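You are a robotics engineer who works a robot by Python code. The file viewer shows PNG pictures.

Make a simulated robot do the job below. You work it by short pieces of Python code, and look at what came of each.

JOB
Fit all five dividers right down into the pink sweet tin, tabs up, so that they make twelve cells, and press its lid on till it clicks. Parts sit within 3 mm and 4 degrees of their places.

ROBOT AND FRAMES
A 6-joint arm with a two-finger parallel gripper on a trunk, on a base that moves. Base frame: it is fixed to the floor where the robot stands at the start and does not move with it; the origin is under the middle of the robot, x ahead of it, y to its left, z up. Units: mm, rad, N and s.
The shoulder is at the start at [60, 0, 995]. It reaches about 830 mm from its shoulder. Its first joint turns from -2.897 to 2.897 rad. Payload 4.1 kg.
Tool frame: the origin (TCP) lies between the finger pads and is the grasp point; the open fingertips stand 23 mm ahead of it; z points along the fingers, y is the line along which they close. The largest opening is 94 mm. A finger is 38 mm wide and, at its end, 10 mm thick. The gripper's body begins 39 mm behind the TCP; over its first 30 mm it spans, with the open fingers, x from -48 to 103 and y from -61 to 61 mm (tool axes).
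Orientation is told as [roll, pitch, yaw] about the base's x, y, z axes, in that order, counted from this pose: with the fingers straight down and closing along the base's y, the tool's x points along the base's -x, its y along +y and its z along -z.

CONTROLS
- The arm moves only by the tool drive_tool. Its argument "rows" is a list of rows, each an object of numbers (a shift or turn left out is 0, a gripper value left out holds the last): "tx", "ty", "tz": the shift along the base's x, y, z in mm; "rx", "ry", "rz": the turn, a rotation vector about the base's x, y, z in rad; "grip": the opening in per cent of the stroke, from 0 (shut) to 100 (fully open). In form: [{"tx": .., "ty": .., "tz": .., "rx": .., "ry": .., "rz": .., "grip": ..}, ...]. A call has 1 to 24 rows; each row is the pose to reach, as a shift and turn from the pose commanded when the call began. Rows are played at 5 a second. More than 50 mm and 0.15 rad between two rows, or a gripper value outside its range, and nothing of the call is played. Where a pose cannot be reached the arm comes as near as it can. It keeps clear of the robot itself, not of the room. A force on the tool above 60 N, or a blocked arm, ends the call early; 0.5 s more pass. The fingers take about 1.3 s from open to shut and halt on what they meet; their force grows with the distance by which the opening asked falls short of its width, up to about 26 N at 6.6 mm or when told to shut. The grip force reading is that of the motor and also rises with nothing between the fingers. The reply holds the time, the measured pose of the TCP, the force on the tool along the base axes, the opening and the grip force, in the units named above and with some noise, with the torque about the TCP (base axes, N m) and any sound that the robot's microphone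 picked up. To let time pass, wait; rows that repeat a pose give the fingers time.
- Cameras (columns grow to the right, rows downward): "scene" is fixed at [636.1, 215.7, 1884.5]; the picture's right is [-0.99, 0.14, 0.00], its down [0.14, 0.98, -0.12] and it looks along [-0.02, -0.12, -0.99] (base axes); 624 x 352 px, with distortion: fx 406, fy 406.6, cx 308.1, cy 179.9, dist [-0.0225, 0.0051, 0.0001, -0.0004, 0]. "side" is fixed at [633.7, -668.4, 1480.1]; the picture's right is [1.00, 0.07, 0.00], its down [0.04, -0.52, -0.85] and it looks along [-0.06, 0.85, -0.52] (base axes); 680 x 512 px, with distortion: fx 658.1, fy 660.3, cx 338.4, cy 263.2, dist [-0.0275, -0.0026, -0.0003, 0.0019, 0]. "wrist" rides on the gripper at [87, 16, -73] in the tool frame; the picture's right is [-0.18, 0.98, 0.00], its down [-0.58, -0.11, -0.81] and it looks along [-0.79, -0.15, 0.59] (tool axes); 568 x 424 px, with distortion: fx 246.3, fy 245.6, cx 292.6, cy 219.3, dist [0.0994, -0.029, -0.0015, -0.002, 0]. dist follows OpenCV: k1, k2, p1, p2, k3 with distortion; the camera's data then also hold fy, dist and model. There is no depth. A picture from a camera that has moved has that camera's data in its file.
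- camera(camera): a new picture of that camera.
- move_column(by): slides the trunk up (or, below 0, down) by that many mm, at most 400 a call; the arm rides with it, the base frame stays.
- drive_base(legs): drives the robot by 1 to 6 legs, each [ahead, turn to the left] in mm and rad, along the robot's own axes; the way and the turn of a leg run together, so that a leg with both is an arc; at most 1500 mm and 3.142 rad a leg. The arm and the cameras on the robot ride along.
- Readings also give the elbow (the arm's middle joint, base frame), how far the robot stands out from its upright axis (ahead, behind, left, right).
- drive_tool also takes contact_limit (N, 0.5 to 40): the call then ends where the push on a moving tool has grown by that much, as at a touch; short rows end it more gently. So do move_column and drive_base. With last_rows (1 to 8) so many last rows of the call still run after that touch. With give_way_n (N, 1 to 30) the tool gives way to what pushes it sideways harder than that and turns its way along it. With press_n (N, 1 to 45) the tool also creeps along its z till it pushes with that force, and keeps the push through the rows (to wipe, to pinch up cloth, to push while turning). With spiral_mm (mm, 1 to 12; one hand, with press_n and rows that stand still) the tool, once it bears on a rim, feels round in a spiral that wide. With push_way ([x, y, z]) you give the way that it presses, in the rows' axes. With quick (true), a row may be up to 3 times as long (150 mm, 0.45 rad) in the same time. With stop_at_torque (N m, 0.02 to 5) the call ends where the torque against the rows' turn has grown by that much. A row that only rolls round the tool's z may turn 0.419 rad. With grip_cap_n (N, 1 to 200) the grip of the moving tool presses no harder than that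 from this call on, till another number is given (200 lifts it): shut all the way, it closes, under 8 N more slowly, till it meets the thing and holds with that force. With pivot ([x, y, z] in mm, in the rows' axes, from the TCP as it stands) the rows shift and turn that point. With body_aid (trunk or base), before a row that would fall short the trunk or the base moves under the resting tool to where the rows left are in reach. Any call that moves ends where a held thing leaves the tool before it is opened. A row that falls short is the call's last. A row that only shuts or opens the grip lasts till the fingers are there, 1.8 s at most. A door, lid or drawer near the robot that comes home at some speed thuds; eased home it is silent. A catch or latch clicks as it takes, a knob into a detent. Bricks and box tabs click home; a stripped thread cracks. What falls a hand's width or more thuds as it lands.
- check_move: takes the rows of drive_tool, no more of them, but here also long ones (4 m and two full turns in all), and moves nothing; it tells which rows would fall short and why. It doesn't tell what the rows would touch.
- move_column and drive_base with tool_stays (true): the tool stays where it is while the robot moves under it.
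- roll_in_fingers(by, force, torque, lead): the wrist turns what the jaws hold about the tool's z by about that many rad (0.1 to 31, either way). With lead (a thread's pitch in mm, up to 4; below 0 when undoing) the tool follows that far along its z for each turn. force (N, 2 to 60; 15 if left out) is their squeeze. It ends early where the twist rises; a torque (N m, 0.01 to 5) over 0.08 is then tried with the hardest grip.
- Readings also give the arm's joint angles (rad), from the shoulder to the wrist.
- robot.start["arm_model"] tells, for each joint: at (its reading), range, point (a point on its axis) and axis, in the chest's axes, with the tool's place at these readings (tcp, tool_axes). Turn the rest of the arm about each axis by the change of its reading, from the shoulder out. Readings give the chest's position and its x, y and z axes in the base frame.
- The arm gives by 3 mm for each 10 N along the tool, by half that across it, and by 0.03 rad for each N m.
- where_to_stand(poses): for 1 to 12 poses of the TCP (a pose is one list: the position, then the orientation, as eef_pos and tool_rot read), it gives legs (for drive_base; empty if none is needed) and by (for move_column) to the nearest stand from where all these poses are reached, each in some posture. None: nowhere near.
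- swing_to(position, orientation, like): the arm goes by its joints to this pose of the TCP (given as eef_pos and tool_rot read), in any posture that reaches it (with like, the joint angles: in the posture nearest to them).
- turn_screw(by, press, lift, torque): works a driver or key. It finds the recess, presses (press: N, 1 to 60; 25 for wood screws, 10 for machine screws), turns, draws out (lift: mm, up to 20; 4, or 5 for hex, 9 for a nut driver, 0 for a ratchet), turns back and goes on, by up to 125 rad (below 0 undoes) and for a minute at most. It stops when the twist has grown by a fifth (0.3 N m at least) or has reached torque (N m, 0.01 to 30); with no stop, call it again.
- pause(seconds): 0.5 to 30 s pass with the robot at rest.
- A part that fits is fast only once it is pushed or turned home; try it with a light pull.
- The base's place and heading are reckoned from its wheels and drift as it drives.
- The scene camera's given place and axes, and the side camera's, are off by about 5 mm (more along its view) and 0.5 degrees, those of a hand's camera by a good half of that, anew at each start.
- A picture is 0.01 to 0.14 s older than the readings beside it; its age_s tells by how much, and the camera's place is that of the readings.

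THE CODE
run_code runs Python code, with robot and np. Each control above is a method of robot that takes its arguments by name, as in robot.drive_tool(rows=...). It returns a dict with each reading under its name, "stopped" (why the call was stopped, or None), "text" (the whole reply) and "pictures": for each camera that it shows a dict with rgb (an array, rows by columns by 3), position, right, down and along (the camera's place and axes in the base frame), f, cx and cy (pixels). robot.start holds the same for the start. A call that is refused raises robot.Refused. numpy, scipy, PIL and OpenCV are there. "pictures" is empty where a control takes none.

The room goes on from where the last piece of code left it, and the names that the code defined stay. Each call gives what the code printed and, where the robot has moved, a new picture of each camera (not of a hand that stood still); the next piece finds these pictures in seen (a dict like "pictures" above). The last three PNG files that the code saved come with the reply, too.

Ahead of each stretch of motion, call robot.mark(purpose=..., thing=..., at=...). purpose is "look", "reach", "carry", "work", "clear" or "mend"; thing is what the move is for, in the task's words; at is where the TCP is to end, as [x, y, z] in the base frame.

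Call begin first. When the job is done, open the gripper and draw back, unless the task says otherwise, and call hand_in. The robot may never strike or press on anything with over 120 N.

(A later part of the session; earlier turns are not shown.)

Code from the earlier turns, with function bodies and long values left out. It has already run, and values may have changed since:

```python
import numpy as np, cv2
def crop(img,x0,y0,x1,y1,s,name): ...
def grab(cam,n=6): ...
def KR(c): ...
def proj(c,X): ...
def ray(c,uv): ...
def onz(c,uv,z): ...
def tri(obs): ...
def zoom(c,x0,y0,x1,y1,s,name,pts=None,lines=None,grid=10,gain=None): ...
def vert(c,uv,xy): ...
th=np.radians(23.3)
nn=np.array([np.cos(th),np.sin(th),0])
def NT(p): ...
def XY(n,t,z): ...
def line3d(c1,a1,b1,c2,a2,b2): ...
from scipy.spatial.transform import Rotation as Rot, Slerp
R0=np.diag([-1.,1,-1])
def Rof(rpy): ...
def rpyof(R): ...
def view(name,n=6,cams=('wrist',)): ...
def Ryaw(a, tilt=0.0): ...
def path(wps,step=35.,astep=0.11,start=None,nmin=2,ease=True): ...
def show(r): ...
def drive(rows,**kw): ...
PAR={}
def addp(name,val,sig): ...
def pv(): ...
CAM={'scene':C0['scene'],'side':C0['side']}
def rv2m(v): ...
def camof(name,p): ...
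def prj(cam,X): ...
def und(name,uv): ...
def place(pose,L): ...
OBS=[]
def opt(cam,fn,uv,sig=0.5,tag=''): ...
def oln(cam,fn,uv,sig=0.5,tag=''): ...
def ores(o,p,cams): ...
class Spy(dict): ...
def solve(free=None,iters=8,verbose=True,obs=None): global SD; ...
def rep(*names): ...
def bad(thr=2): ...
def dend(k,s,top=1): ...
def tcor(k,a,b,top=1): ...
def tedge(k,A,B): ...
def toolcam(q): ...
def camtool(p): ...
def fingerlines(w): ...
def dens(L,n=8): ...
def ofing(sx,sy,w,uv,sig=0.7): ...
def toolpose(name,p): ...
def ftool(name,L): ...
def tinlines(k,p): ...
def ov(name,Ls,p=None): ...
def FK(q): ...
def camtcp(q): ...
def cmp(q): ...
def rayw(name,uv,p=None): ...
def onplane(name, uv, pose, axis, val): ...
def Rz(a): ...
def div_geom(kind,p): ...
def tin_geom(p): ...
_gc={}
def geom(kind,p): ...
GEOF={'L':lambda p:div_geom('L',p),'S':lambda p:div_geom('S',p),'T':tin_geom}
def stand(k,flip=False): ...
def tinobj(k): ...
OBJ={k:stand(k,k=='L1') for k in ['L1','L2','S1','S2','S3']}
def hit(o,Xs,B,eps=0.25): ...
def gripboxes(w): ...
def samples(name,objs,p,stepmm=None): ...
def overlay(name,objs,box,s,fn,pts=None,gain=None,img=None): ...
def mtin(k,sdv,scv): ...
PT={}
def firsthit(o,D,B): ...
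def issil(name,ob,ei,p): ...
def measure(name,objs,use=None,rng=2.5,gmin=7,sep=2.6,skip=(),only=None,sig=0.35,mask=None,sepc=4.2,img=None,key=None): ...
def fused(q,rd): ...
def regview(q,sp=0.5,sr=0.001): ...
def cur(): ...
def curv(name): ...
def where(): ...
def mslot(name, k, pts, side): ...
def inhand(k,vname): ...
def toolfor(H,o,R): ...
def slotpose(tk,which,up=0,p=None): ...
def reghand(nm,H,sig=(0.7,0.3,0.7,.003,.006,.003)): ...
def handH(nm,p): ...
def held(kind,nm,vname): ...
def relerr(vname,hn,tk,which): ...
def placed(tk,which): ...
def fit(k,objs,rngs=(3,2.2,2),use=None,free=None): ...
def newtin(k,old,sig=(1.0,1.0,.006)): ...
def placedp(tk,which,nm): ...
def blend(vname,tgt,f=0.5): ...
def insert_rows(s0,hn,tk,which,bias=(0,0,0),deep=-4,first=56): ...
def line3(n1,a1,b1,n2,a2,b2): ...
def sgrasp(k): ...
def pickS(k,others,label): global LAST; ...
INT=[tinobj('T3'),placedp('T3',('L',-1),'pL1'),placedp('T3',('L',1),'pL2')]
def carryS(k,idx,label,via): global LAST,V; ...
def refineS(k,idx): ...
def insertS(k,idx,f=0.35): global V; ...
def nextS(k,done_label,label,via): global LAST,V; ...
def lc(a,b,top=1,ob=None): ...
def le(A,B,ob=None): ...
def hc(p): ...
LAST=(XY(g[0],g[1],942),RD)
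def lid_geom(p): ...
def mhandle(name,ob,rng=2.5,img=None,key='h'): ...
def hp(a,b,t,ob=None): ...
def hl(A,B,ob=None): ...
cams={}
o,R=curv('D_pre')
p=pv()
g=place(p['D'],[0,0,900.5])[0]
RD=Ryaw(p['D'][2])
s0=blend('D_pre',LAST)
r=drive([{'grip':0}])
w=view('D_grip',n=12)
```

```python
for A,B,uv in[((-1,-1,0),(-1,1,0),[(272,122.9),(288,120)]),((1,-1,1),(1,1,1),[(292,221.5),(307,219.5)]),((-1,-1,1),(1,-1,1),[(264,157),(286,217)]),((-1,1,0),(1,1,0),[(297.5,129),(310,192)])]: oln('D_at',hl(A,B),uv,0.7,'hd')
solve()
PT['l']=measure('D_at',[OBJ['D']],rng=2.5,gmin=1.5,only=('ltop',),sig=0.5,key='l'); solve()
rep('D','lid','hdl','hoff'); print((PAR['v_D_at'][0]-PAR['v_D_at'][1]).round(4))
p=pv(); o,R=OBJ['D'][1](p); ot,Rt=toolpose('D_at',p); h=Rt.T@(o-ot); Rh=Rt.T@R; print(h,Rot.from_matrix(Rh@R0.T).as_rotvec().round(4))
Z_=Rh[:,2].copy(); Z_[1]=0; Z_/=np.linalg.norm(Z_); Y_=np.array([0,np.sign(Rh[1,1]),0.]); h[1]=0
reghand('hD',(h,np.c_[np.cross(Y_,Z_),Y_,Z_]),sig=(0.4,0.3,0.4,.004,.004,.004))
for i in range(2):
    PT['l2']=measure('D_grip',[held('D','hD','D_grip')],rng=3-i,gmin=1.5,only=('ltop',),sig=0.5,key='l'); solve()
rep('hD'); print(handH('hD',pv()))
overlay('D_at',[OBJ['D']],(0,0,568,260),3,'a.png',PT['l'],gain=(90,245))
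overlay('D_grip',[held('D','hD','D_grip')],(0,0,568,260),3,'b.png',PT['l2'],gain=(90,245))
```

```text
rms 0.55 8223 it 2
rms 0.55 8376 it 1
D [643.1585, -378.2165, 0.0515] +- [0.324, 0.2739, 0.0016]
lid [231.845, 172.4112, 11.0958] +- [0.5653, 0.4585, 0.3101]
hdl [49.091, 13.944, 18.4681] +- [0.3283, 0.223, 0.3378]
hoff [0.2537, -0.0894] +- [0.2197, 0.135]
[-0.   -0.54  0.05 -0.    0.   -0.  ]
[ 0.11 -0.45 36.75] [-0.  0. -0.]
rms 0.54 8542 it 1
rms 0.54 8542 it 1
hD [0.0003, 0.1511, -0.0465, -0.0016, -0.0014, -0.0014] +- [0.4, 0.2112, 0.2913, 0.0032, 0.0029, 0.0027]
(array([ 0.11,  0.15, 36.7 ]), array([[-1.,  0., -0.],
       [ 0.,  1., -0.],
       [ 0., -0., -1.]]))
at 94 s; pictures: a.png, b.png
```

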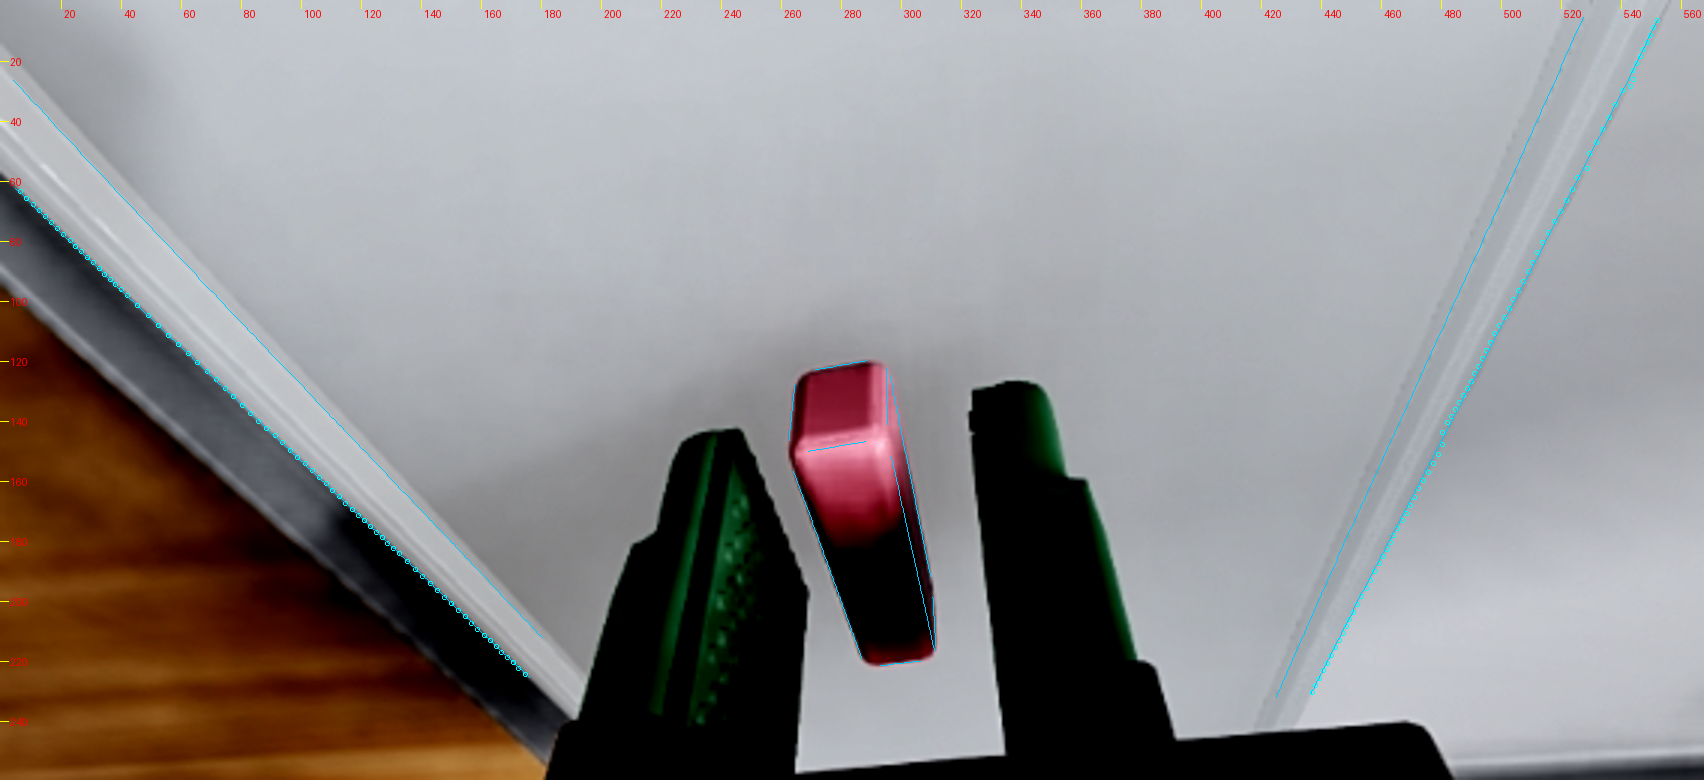

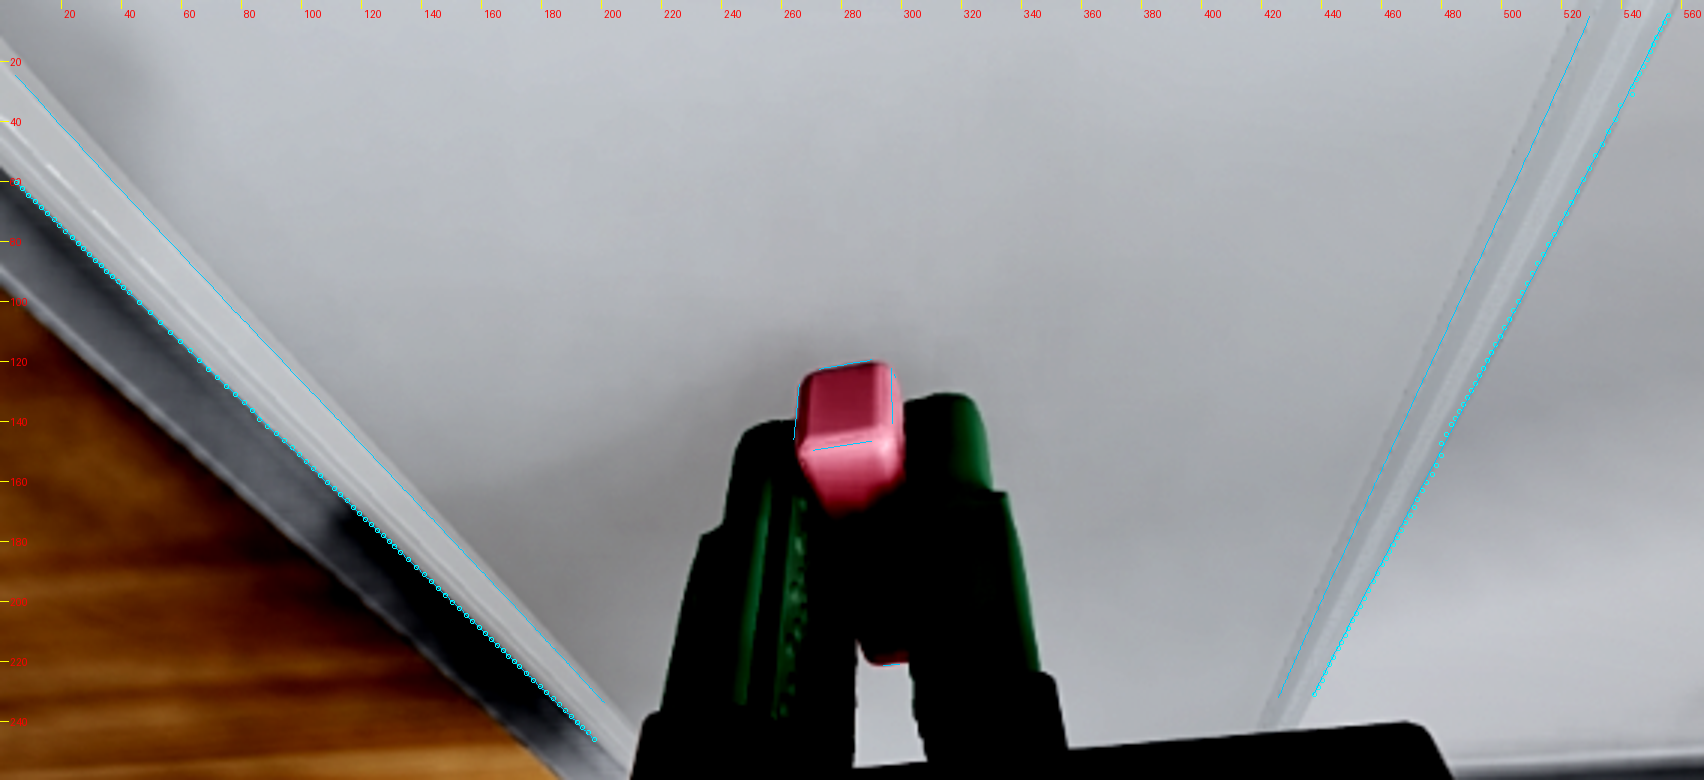

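```python
def lidpose(tk,up,p=None):
    p=p or pv(); T=p[tk]; return np.array([T[0],T[1],p['ztab'][0]+p['tin'][2]+up]),Rz(T[2]-np.pi/2)
Pe,Re=toolfor(handH('hD',pv()),*lidpose('T3',7)); s0=curv('D_grip'); print(NT(Pe),rpyof(Re)-[0,0,th])
robot.mark(purpose='carry',thing='lid',at=(Pe-[0,0,15]).tolist())
rows=path([(s0[0]+[0,0,22],s0[1]),(s0[0]+XY(-2,12,52),s0[1]),(XY(635,-290,975),Ryaw(-0.2)),(XY(608,60,978),Re),(XY(604.3,126,970),Re),(Pe,Re)],step=30,astep=0.125,start=s0)
c=robot.check_move(rows=rows)['text']; print(len(rows),c); assert 'every row' in c
r=drive(rows); where(); LAST=(Pe,Re)
V=view('D_hov',n=12,cams=('wrist','side','scene')); regview(V['wrist'])
ob=INT+[held('D','hD','D_hov')]
overlay('D_hov',ob,(0,0,568,280),3,'a.png'); overlay('side',[INT[0],ob[-1]],(225,165,385,305),8,'b.png',img=V['side']); zoom(V['side'],225,165,385,305,8,'c.png')
```

```text
[603.99 139.38 959.89] [-0.   -0.   -1.57]
21 every row is in reach
t 98.5 NT [604.9  139.73 960.8 ] rpy [-0.002, 0.002, -1.5667] F [ 0.29 -0.34 -1.4 ] T [-0.04 -0.02 -0.01] w 13.2 gf 25.8 stop None
    joint angles: [-0.365, 0.38, 0.0, 1.705, 0.003, 1.056, 1.929] | joints allow a turn about the tool's z of: [1.047, -4.887]
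TCP [605.13 140.09 960.35] [-0.0012, 0.0018, -1.5669]
at 99 s; pictures: scene, wrist, side, a.png, b.png, c.png
```

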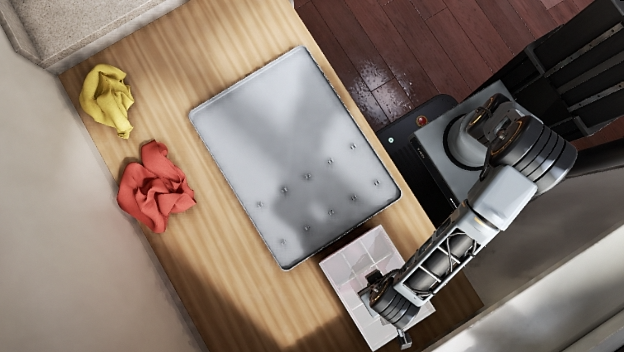

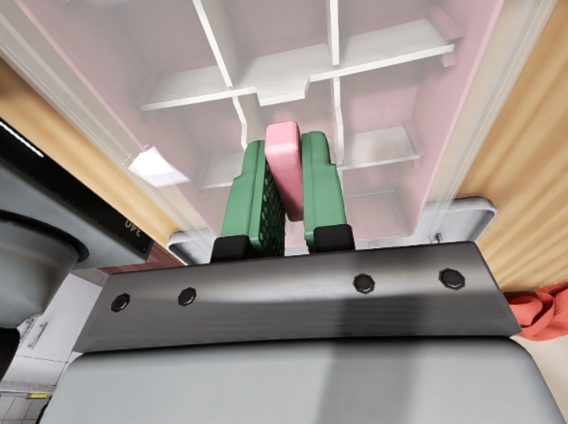

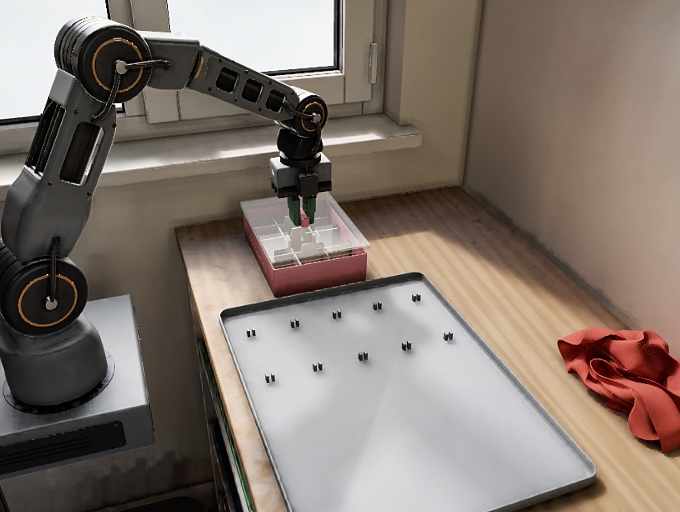

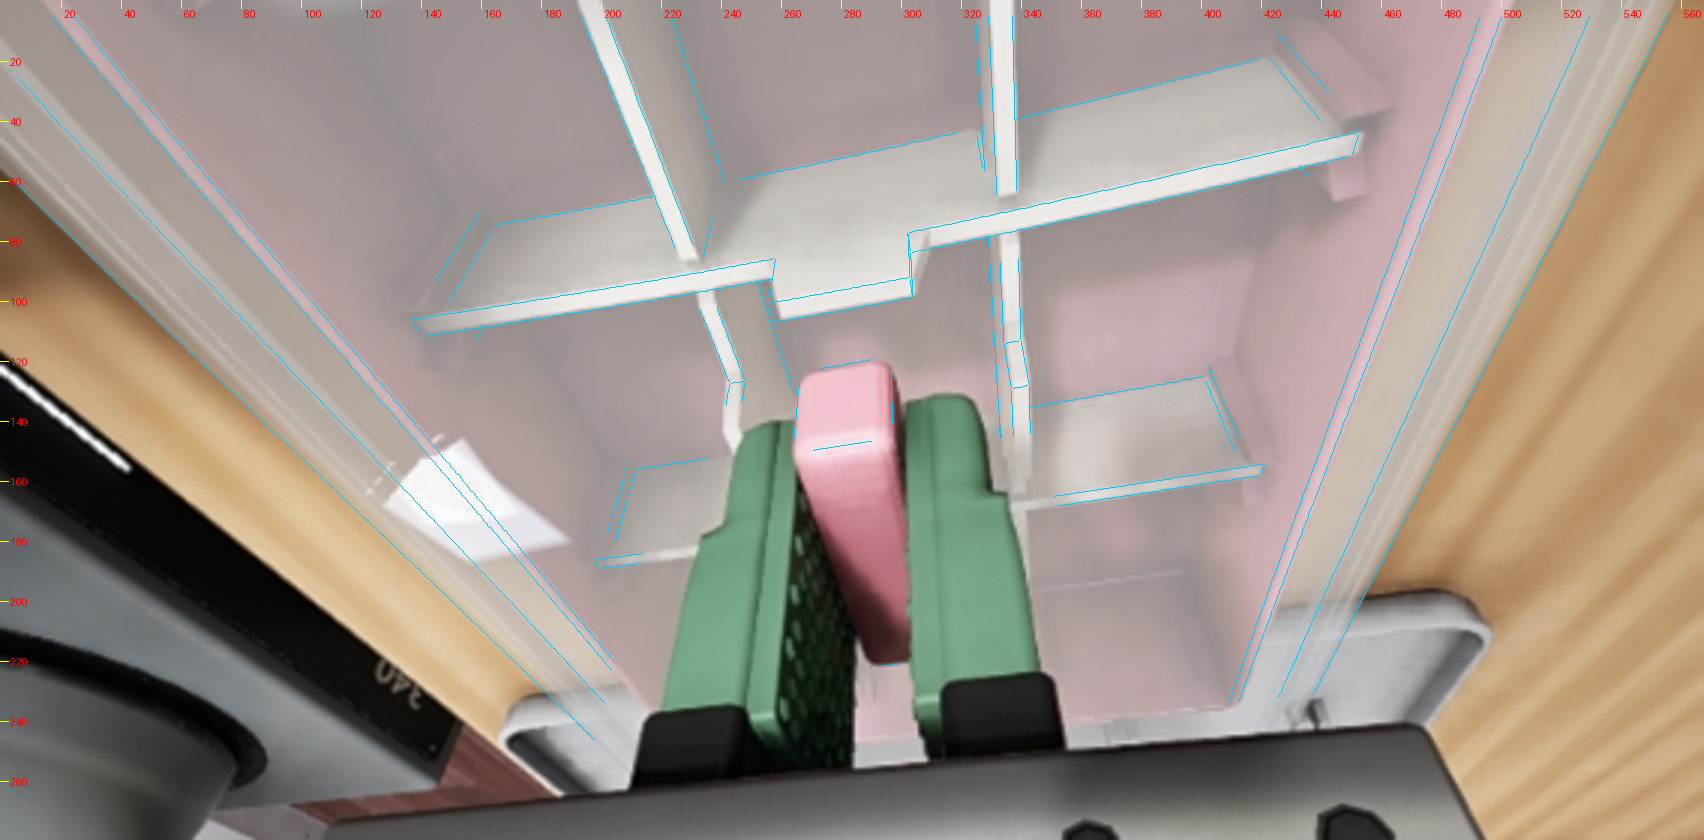

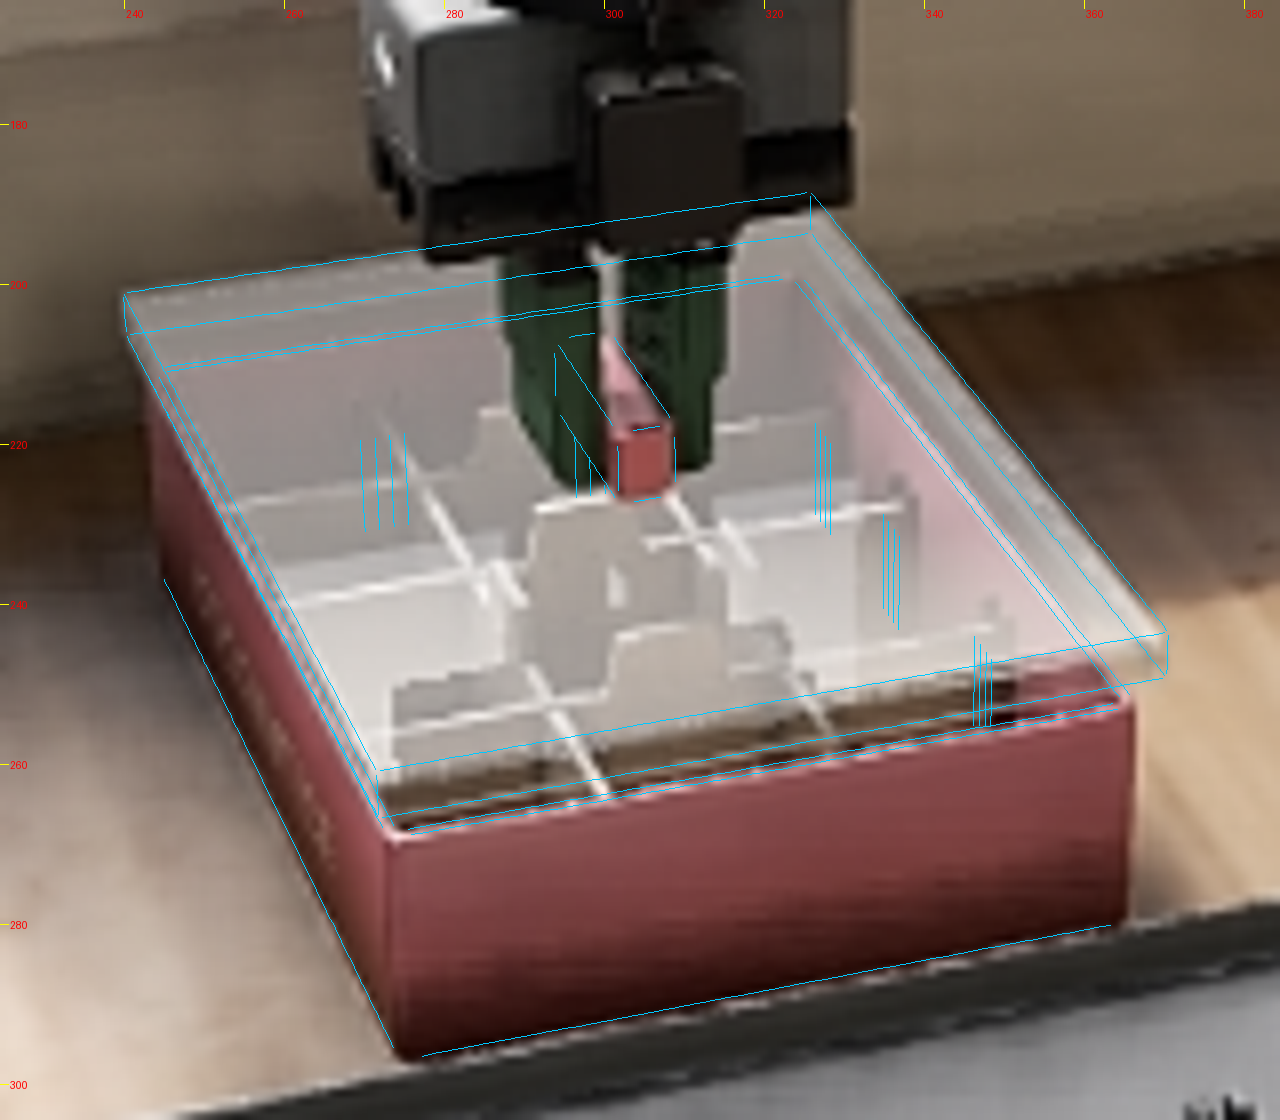

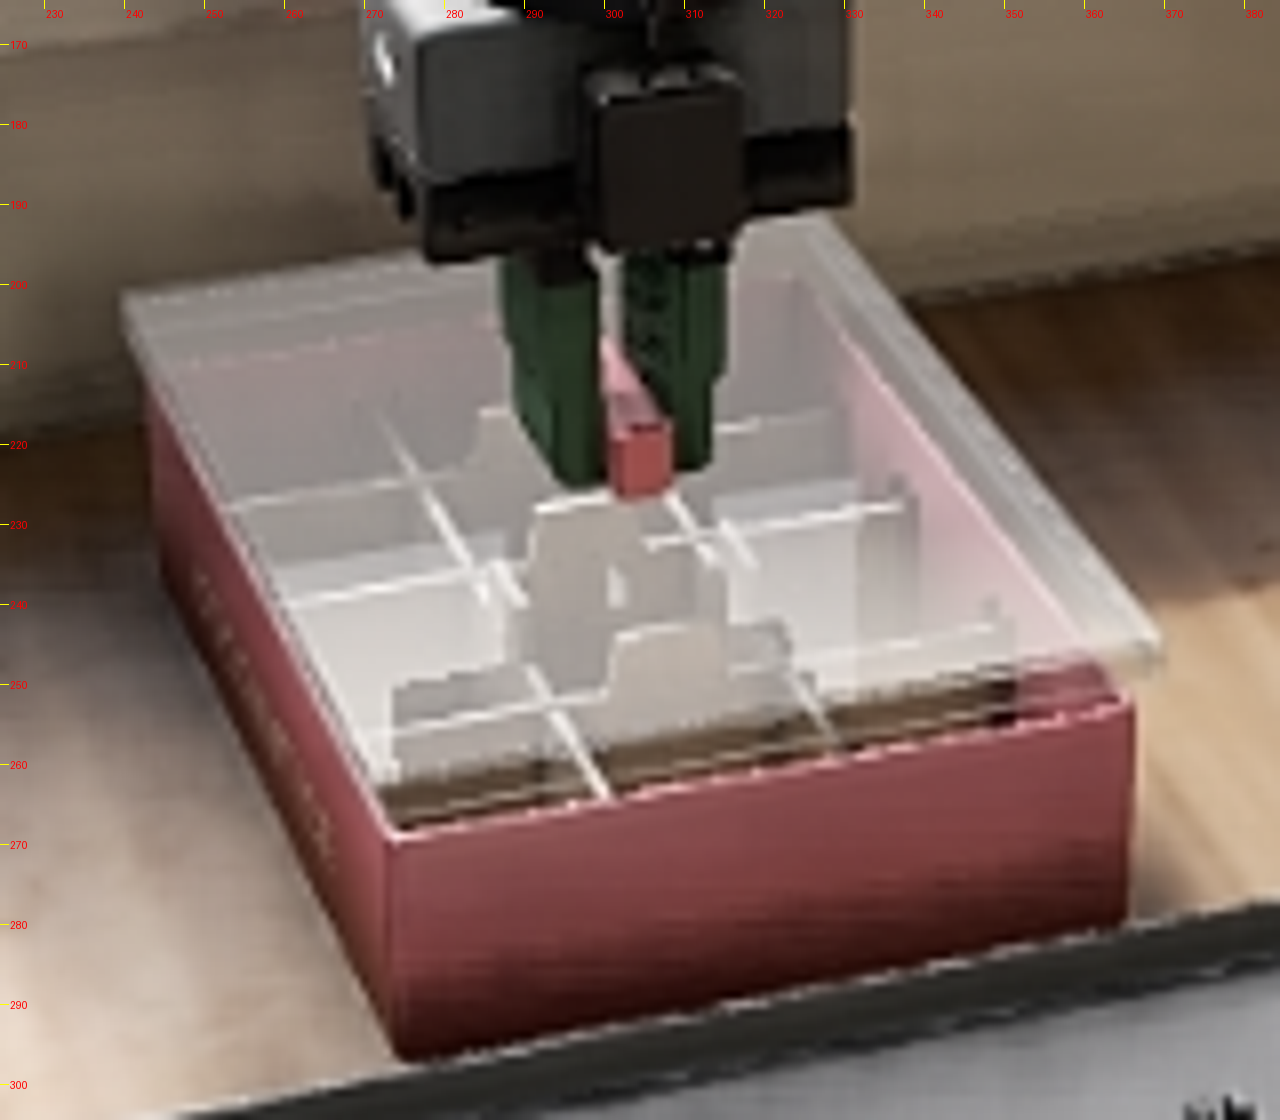

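```python
newtin('T5','T3',sig=(0.8,0.8,.004))
INT5=[tinobj('T5'),placedp('T5',('L',-1),'pL1'),placedp('T5',('L',1),'pL2'),placedp('T5',('S',2,np.pi/2),'pS3'),placedp('T5',('S',1,np.pi/2),'pS2'),placedp('T5',('S',0,np.pi/2),'pS1')]
lidh=held('D','hD','D_hov')
def liderr(vn,tk='T5'):
    p=pv(); o,R=held('D','hD',vn)[1](p); ot,Rt=lidpose(tk,0); print('lid offset n,t,up',o-ot,'turn',Rot.from_matrix(R@Rt.T).as_rotvec().round(4).tolist())
for rng in(3,2.2,2):
    PT['D_hov']=measure('D_hov',INT5+[lidh],use=[o[2] for o in INT5],rng=rng,gmin=3,skip=('slot','tabx0','tabv','base'))
    PT['l3']=measure('D_hov',[lidh],rng=2,gmin=2,only=('ltop',),sig=0.5,key='l')
    solve()
rep('T3','T5','hD','lid','tin','pL1','pL2','pS1','pS2','pS3'); liderr('D_hov'); print((PAR['v_D_hov'][0]-PAR['v_D_hov'][1]).round(4).tolist())
overlay('D_hov',INT5+[lidh],(0,0,568,280),3,'a.png',np.r_[PT['D_hov'],PT['l3']])
overlay('side',[INT5[0],lidh],(225,165,385,305),8,'b.png',img=V['side'])
overlay('scene',[INT5[0],lidh],(310,215,445,352),8,'c.png',img=V['scene'])
```

```text
rms 0.56 9422 it 7
rms 0.53 9426 it 5
rms 0.53 9423 it 2
T3 [604.1274, 139.4, 0.0025] +- [0.1967, 0.2018, 0.0007]
T5 [604.1978, 139.8853, 0.0031] +- [0.4435, 0.4485, 0.0013]
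hD [0.0003, 0.1293, 0.021, -0.0015, 0.0013, -0.001] +- [0.4, 0.2069, 0.2875, 0.0031, 0.0024, 0.0022]
lid [231.865, 172.456, 10.9875] +- [0.5645, 0.4459, 0.3027]
tin [164.8506, 225.1419, 54.2153] +- [0.1862, 0.2342, 0.2484]
pL1 [0.0426, 0.8669, 0.0716, 0.0022] +- [0.0491, 0.0919, 0.1601, 0.0005]
pL2 [-0.2922, -0.7747, -0.1564, 0.0002] +- [0.0773, 0.1245, 0.1683, 0.0007]
pS1 [-0.3049, -0.0597, -0.0, 0.0] +- [0.2086, 0.3235, 0.2361, 0.0015]
pS2 [0.0241, 0.8618, 0.1073, -0.0054] +- [0.0622, 0.0974, 0.1703, 0.0009]
pS3 [-0.3254, 0.2656, 0.0193, -0.0013] +- [0.111, 0.1182, 0.1925, 0.0012]
lid offset n,t,up [0.81 0.37 7.25] turn [0.0076, 0.0011, 0.0018]
[-0.0441, -0.1752, -0.0919, 0.0015, 0.0014, -0.0]
at 99 s; pictures: a.png, b.png, c.png
```

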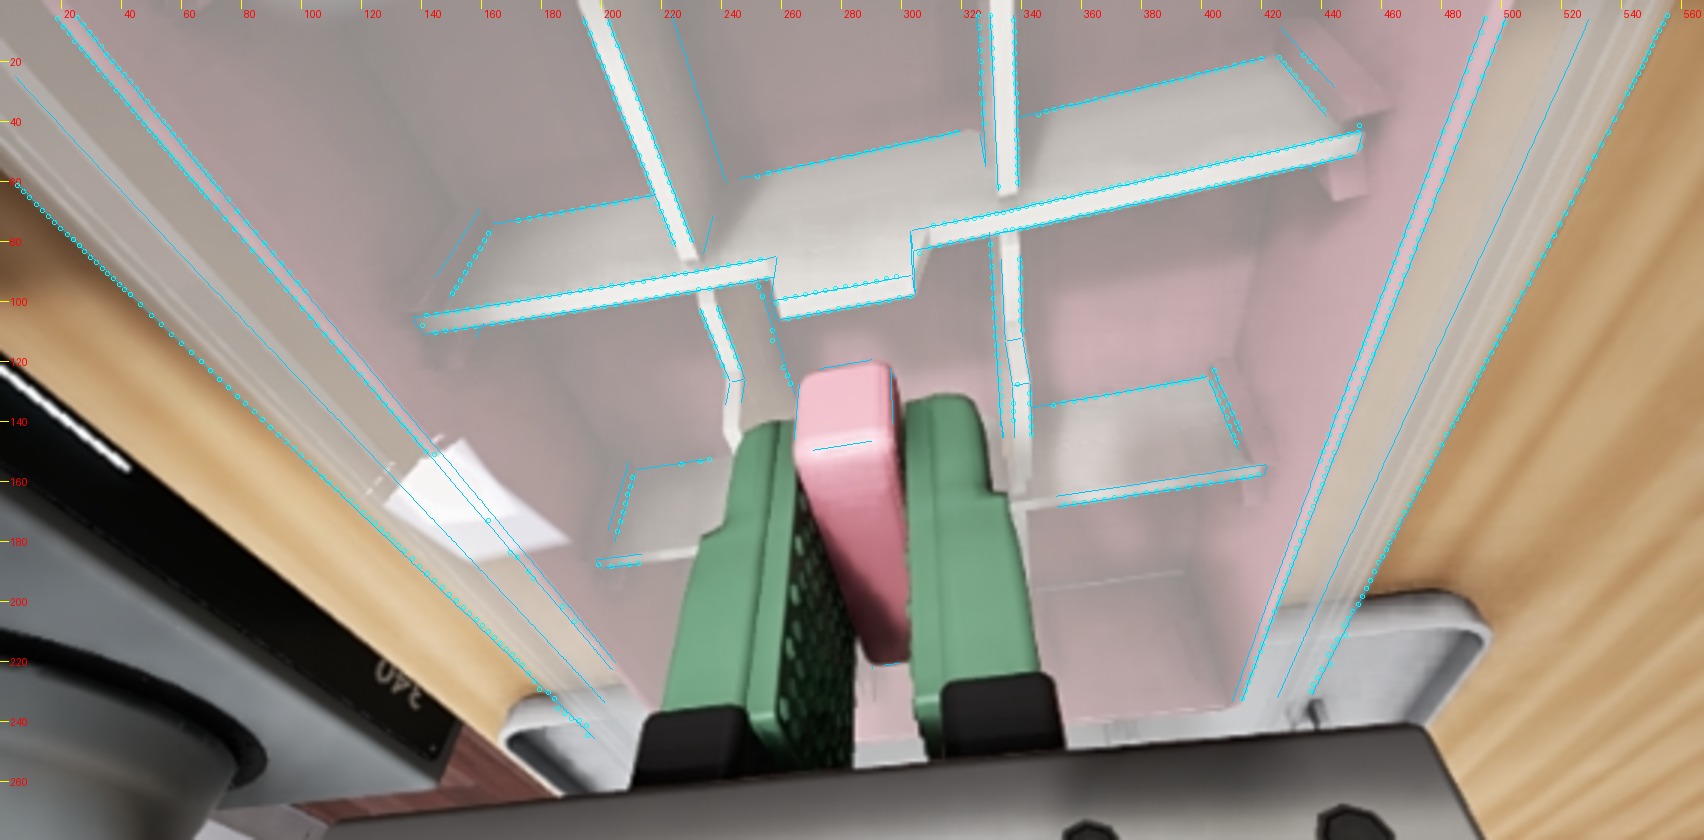

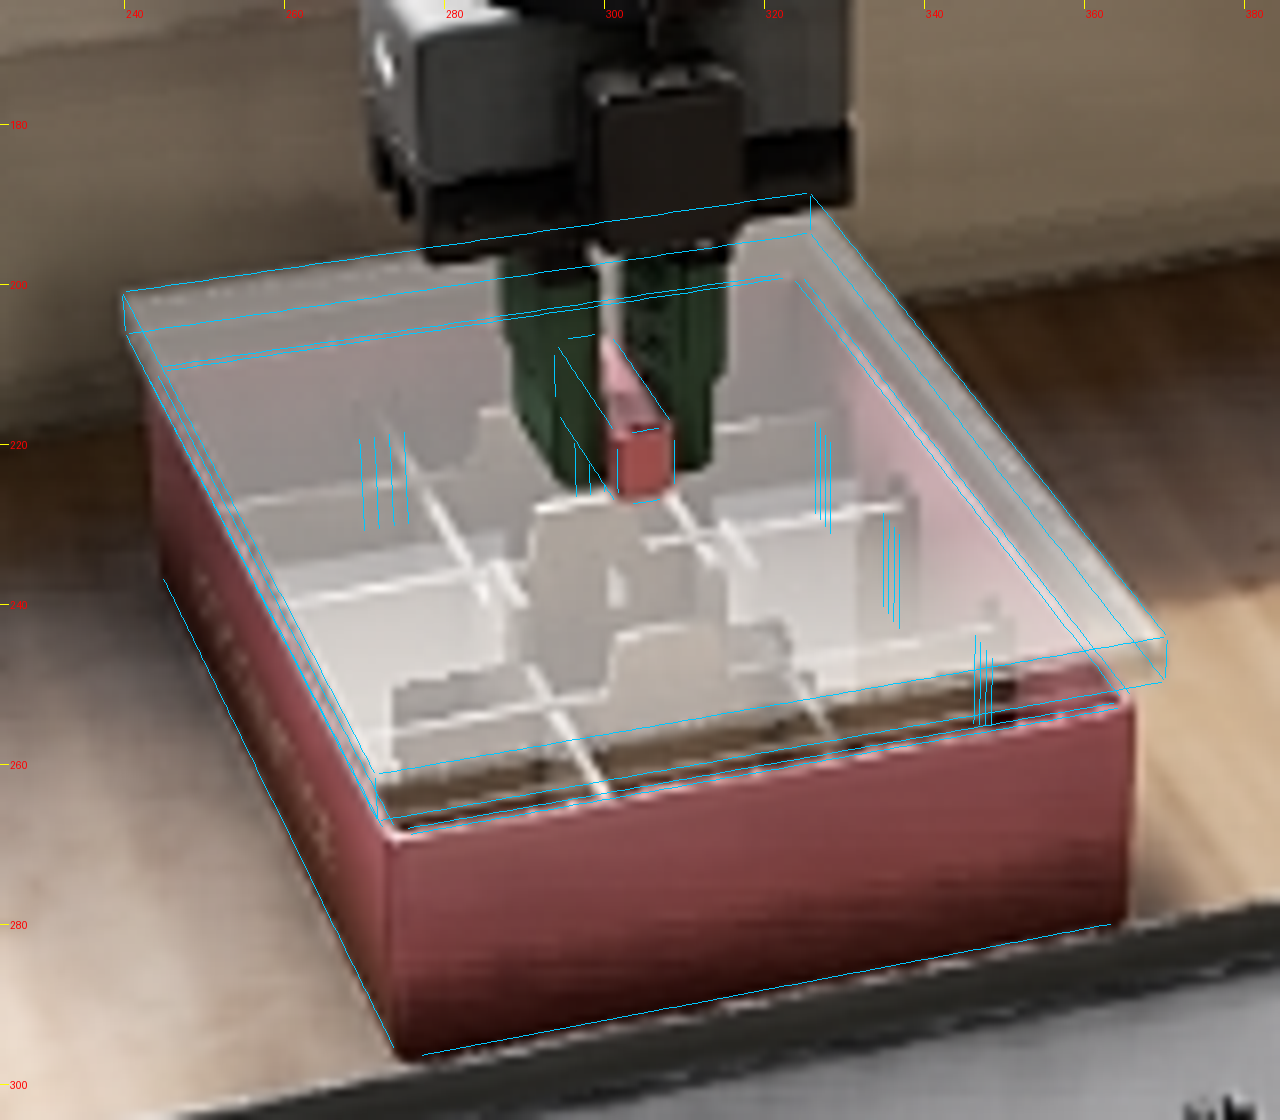

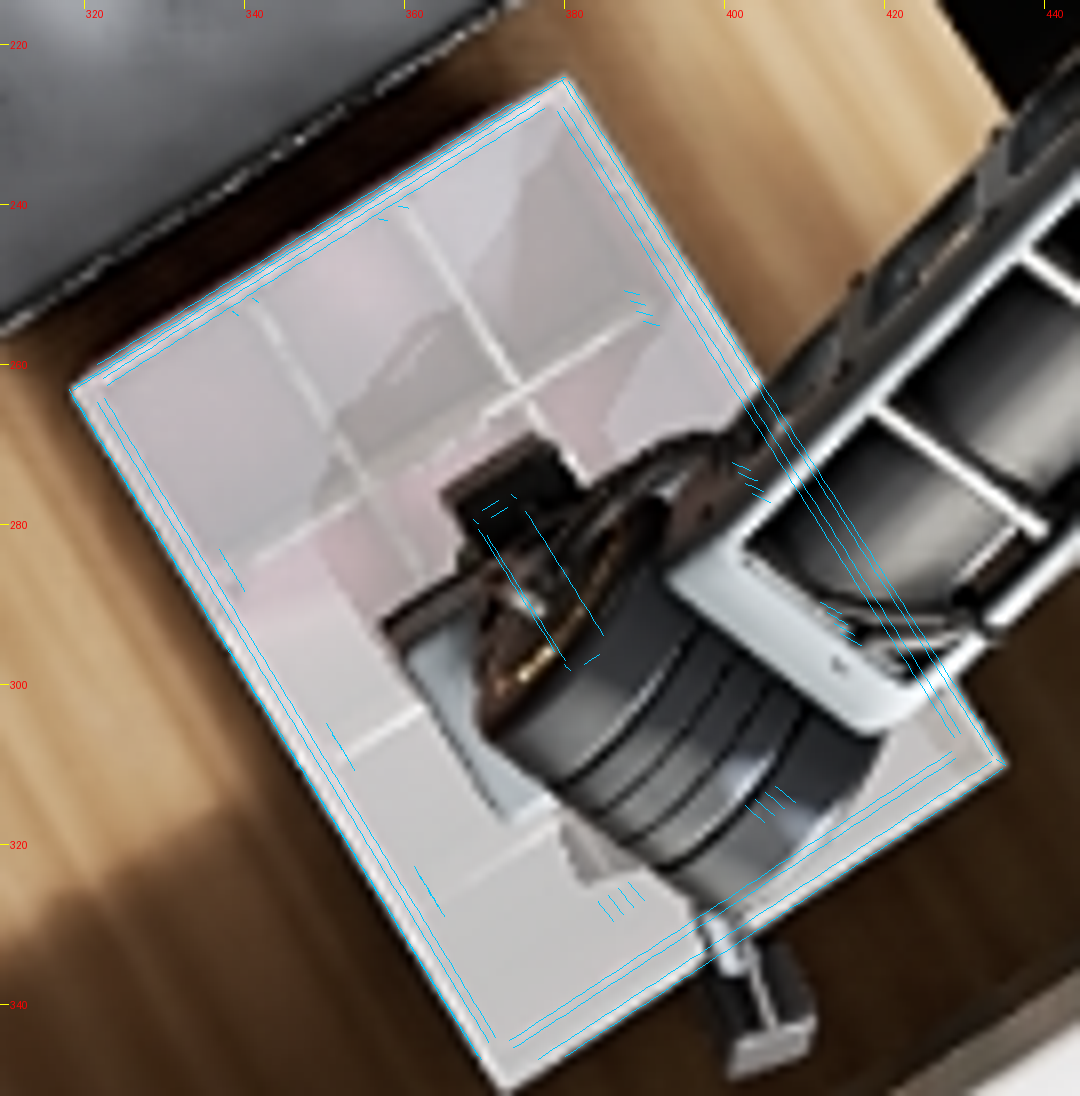

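```python
d=XY(-0.7,-0.7,0); rv=-0.004*nn+np.array([0,0,-0.0012])
base=dict(tx=d[0],ty=d[1],rx=rv[0],ry=rv[1],rz=rv[2])
rows=[{k:float(v) for k,v in dict(base,tz=z).items()} for z in(-2,-4.5,-7,-9.5,-12,-14.5,-17,-19)]
robot.mark(purpose='carry',thing='lid',at=(Pe-[0,0,15]).tolist())
r=drive(rows,contact_limit=6); where()
V=view('D_touch',n=12,cams=('wrist','side','scene')); regview(V['wrist']); liderr('D_touch')
lidh=held('D','hD','D_touch')
overlay('D_touch',INT5+[lidh],(0,0,568,280),3,'a.png'); zoom(V['side'],225,165,385,305,8,'b.png')
```

```text
t 100.7 NT [605.11 137.68 945.6 ] rpy [-0.001, -0.004, -1.5647] F [-0.18  1.6  -0.3 ] T [-0.03  0.03 -0.01] w 13.2 gf 26.1 stop stopped in row 8: the force on the tool changed by as much as was asked; the commanded pose now lies on the row's line, as far along as the tool got
    joint angles: [-0.365, 0.398, 0.0, 1.726, -0.003, 1.021, 1.93] | joints allow a turn about the tool's z of: [1.047, -4.887] | stopped in row 8: the force on the tool changed by as much as was asked; the commanded pose now lies on the row's line, as far along as the tool got
TCP [604.74 138.6  945.73] [-0.0022, -0.0039, -1.5651]
lid offset n,t,up [ 0.59 -1.32 -7.17] turn [0.0004, 0.0007, 0.0036]
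at 101 s; pictures: scene, wrist, side, a.png, b.png
```

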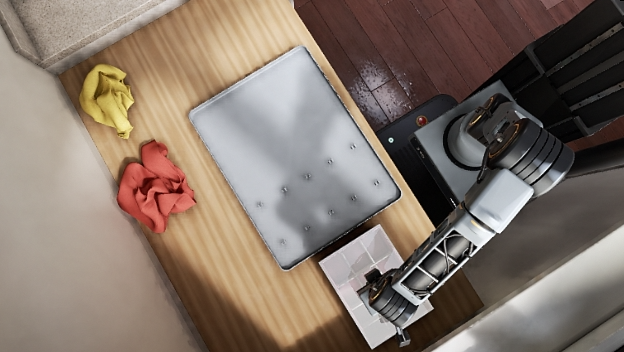

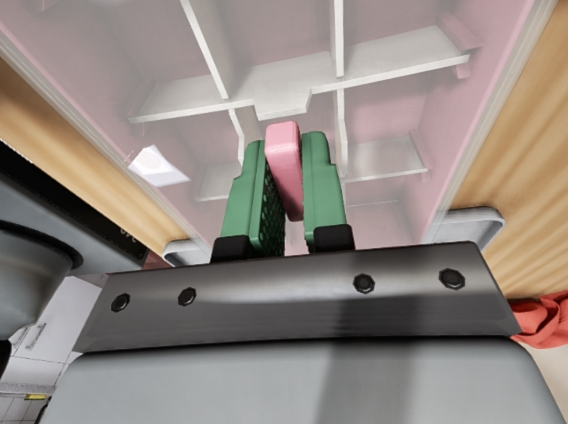

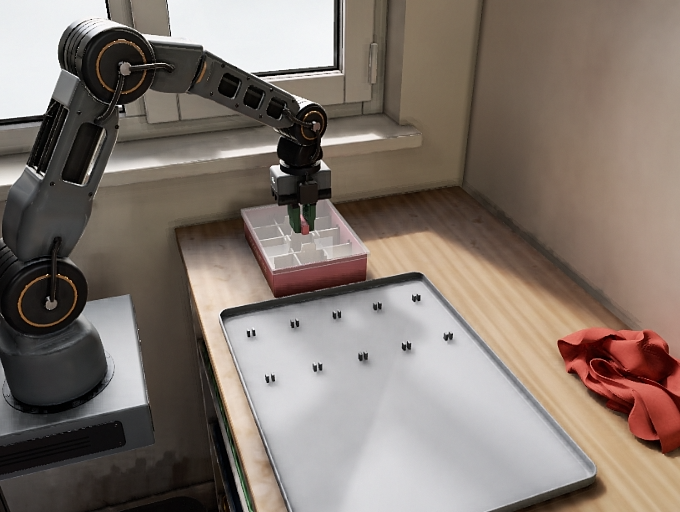

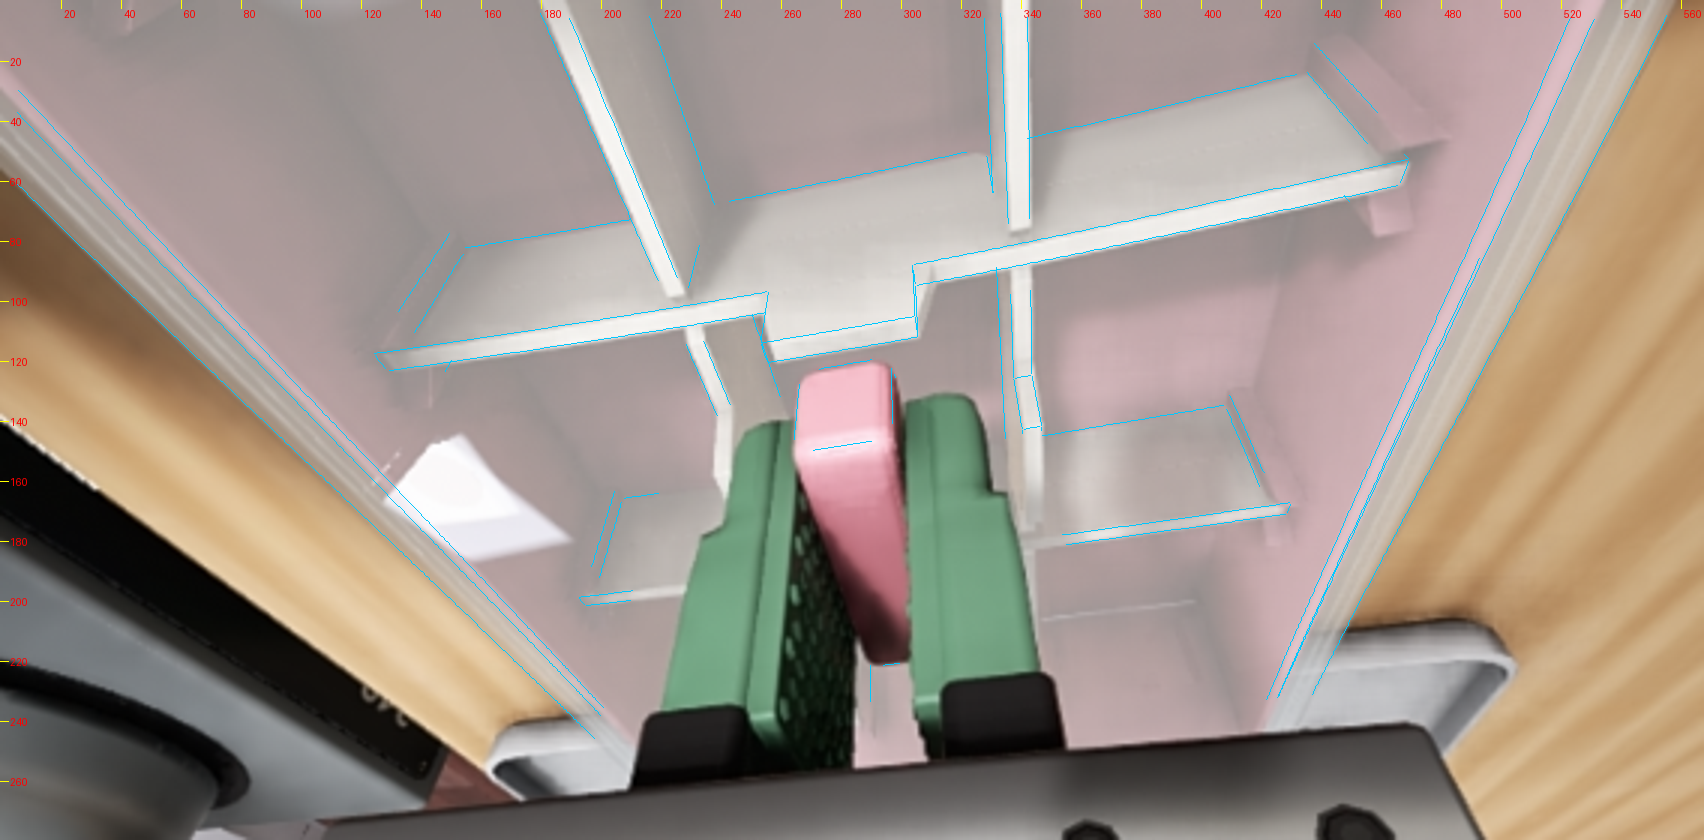

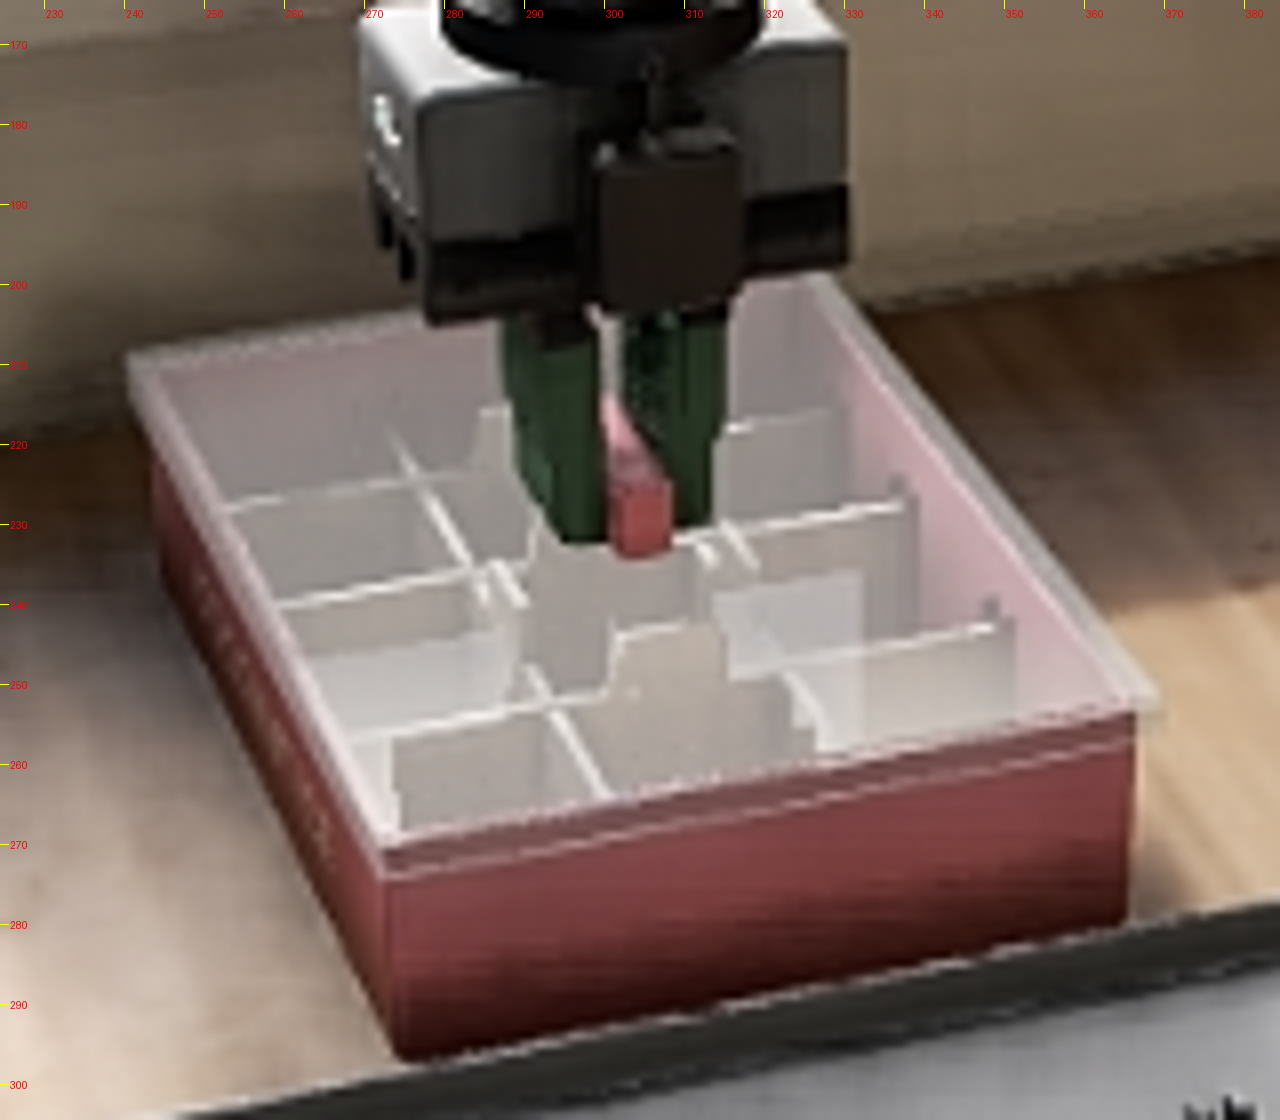

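```python
p0,_=cur()
robot.mark(purpose='work',thing='lid',at=(p0-[0,0,1.5]).tolist())
r=drive([{'tz':0.0}]*6,press_n=25); where(); print(r['text'])
```

```text
t 102.0 NT [605.75 138.93 944.4 ] rpy [0.005, -0.004, -1.5657] F [-0.84  2.1  24.1 ] T [-0.07  0.18  0.07] w 13.2 gf 26.3 stop None
    mean force: [-0.62, 0.53, 17.89] | joint angles: [-0.367, 0.401, 0.0, 1.726, -0.005, 1.012, 1.932] | joints allow a turn about the tool's z of: [1.047, -4.887] | heard: snap
TCP [604.03 139.2  944.75] [0.0053, -0.0042, -1.5654]
t: 102.0
eef_pos: [501.4, 367.2, 944.4]
tool_rot: [0.005, -0.004, -1.159]
force: [-1.6, 1.6, 24.1]
mean force: [-0.62, 0.53, 17.89]
ft_torque: [-0.14, 0.14, 0.07]
gripper_width: 13.2
gripper_force: 26.3
joint angles: [-0.367, 0.401, 0.0, 1.726, -0.005, 1.012, 1.932]
elbow: [280.3, 155.5, 1267.5]
joints allow a turn about the tool's z of: [1.047, -4.887]
trunk travel left (down, up): [-425.0, 165.0]
robot x, y, heading: [114.6, 23.6, 0.406]
stands out: [540.0, 255.0, 280.0, 268.0]
chest position: [112.5, 23.0, 994.4]
chest axes: [[0.9192, 0.3939, 0.0014], [-0.3939, 0.9192, 0.0002], [-0.0012, -0.0007, 1.0]]
heard: snap
at 102 s; pictures: scene, wrist, side
```

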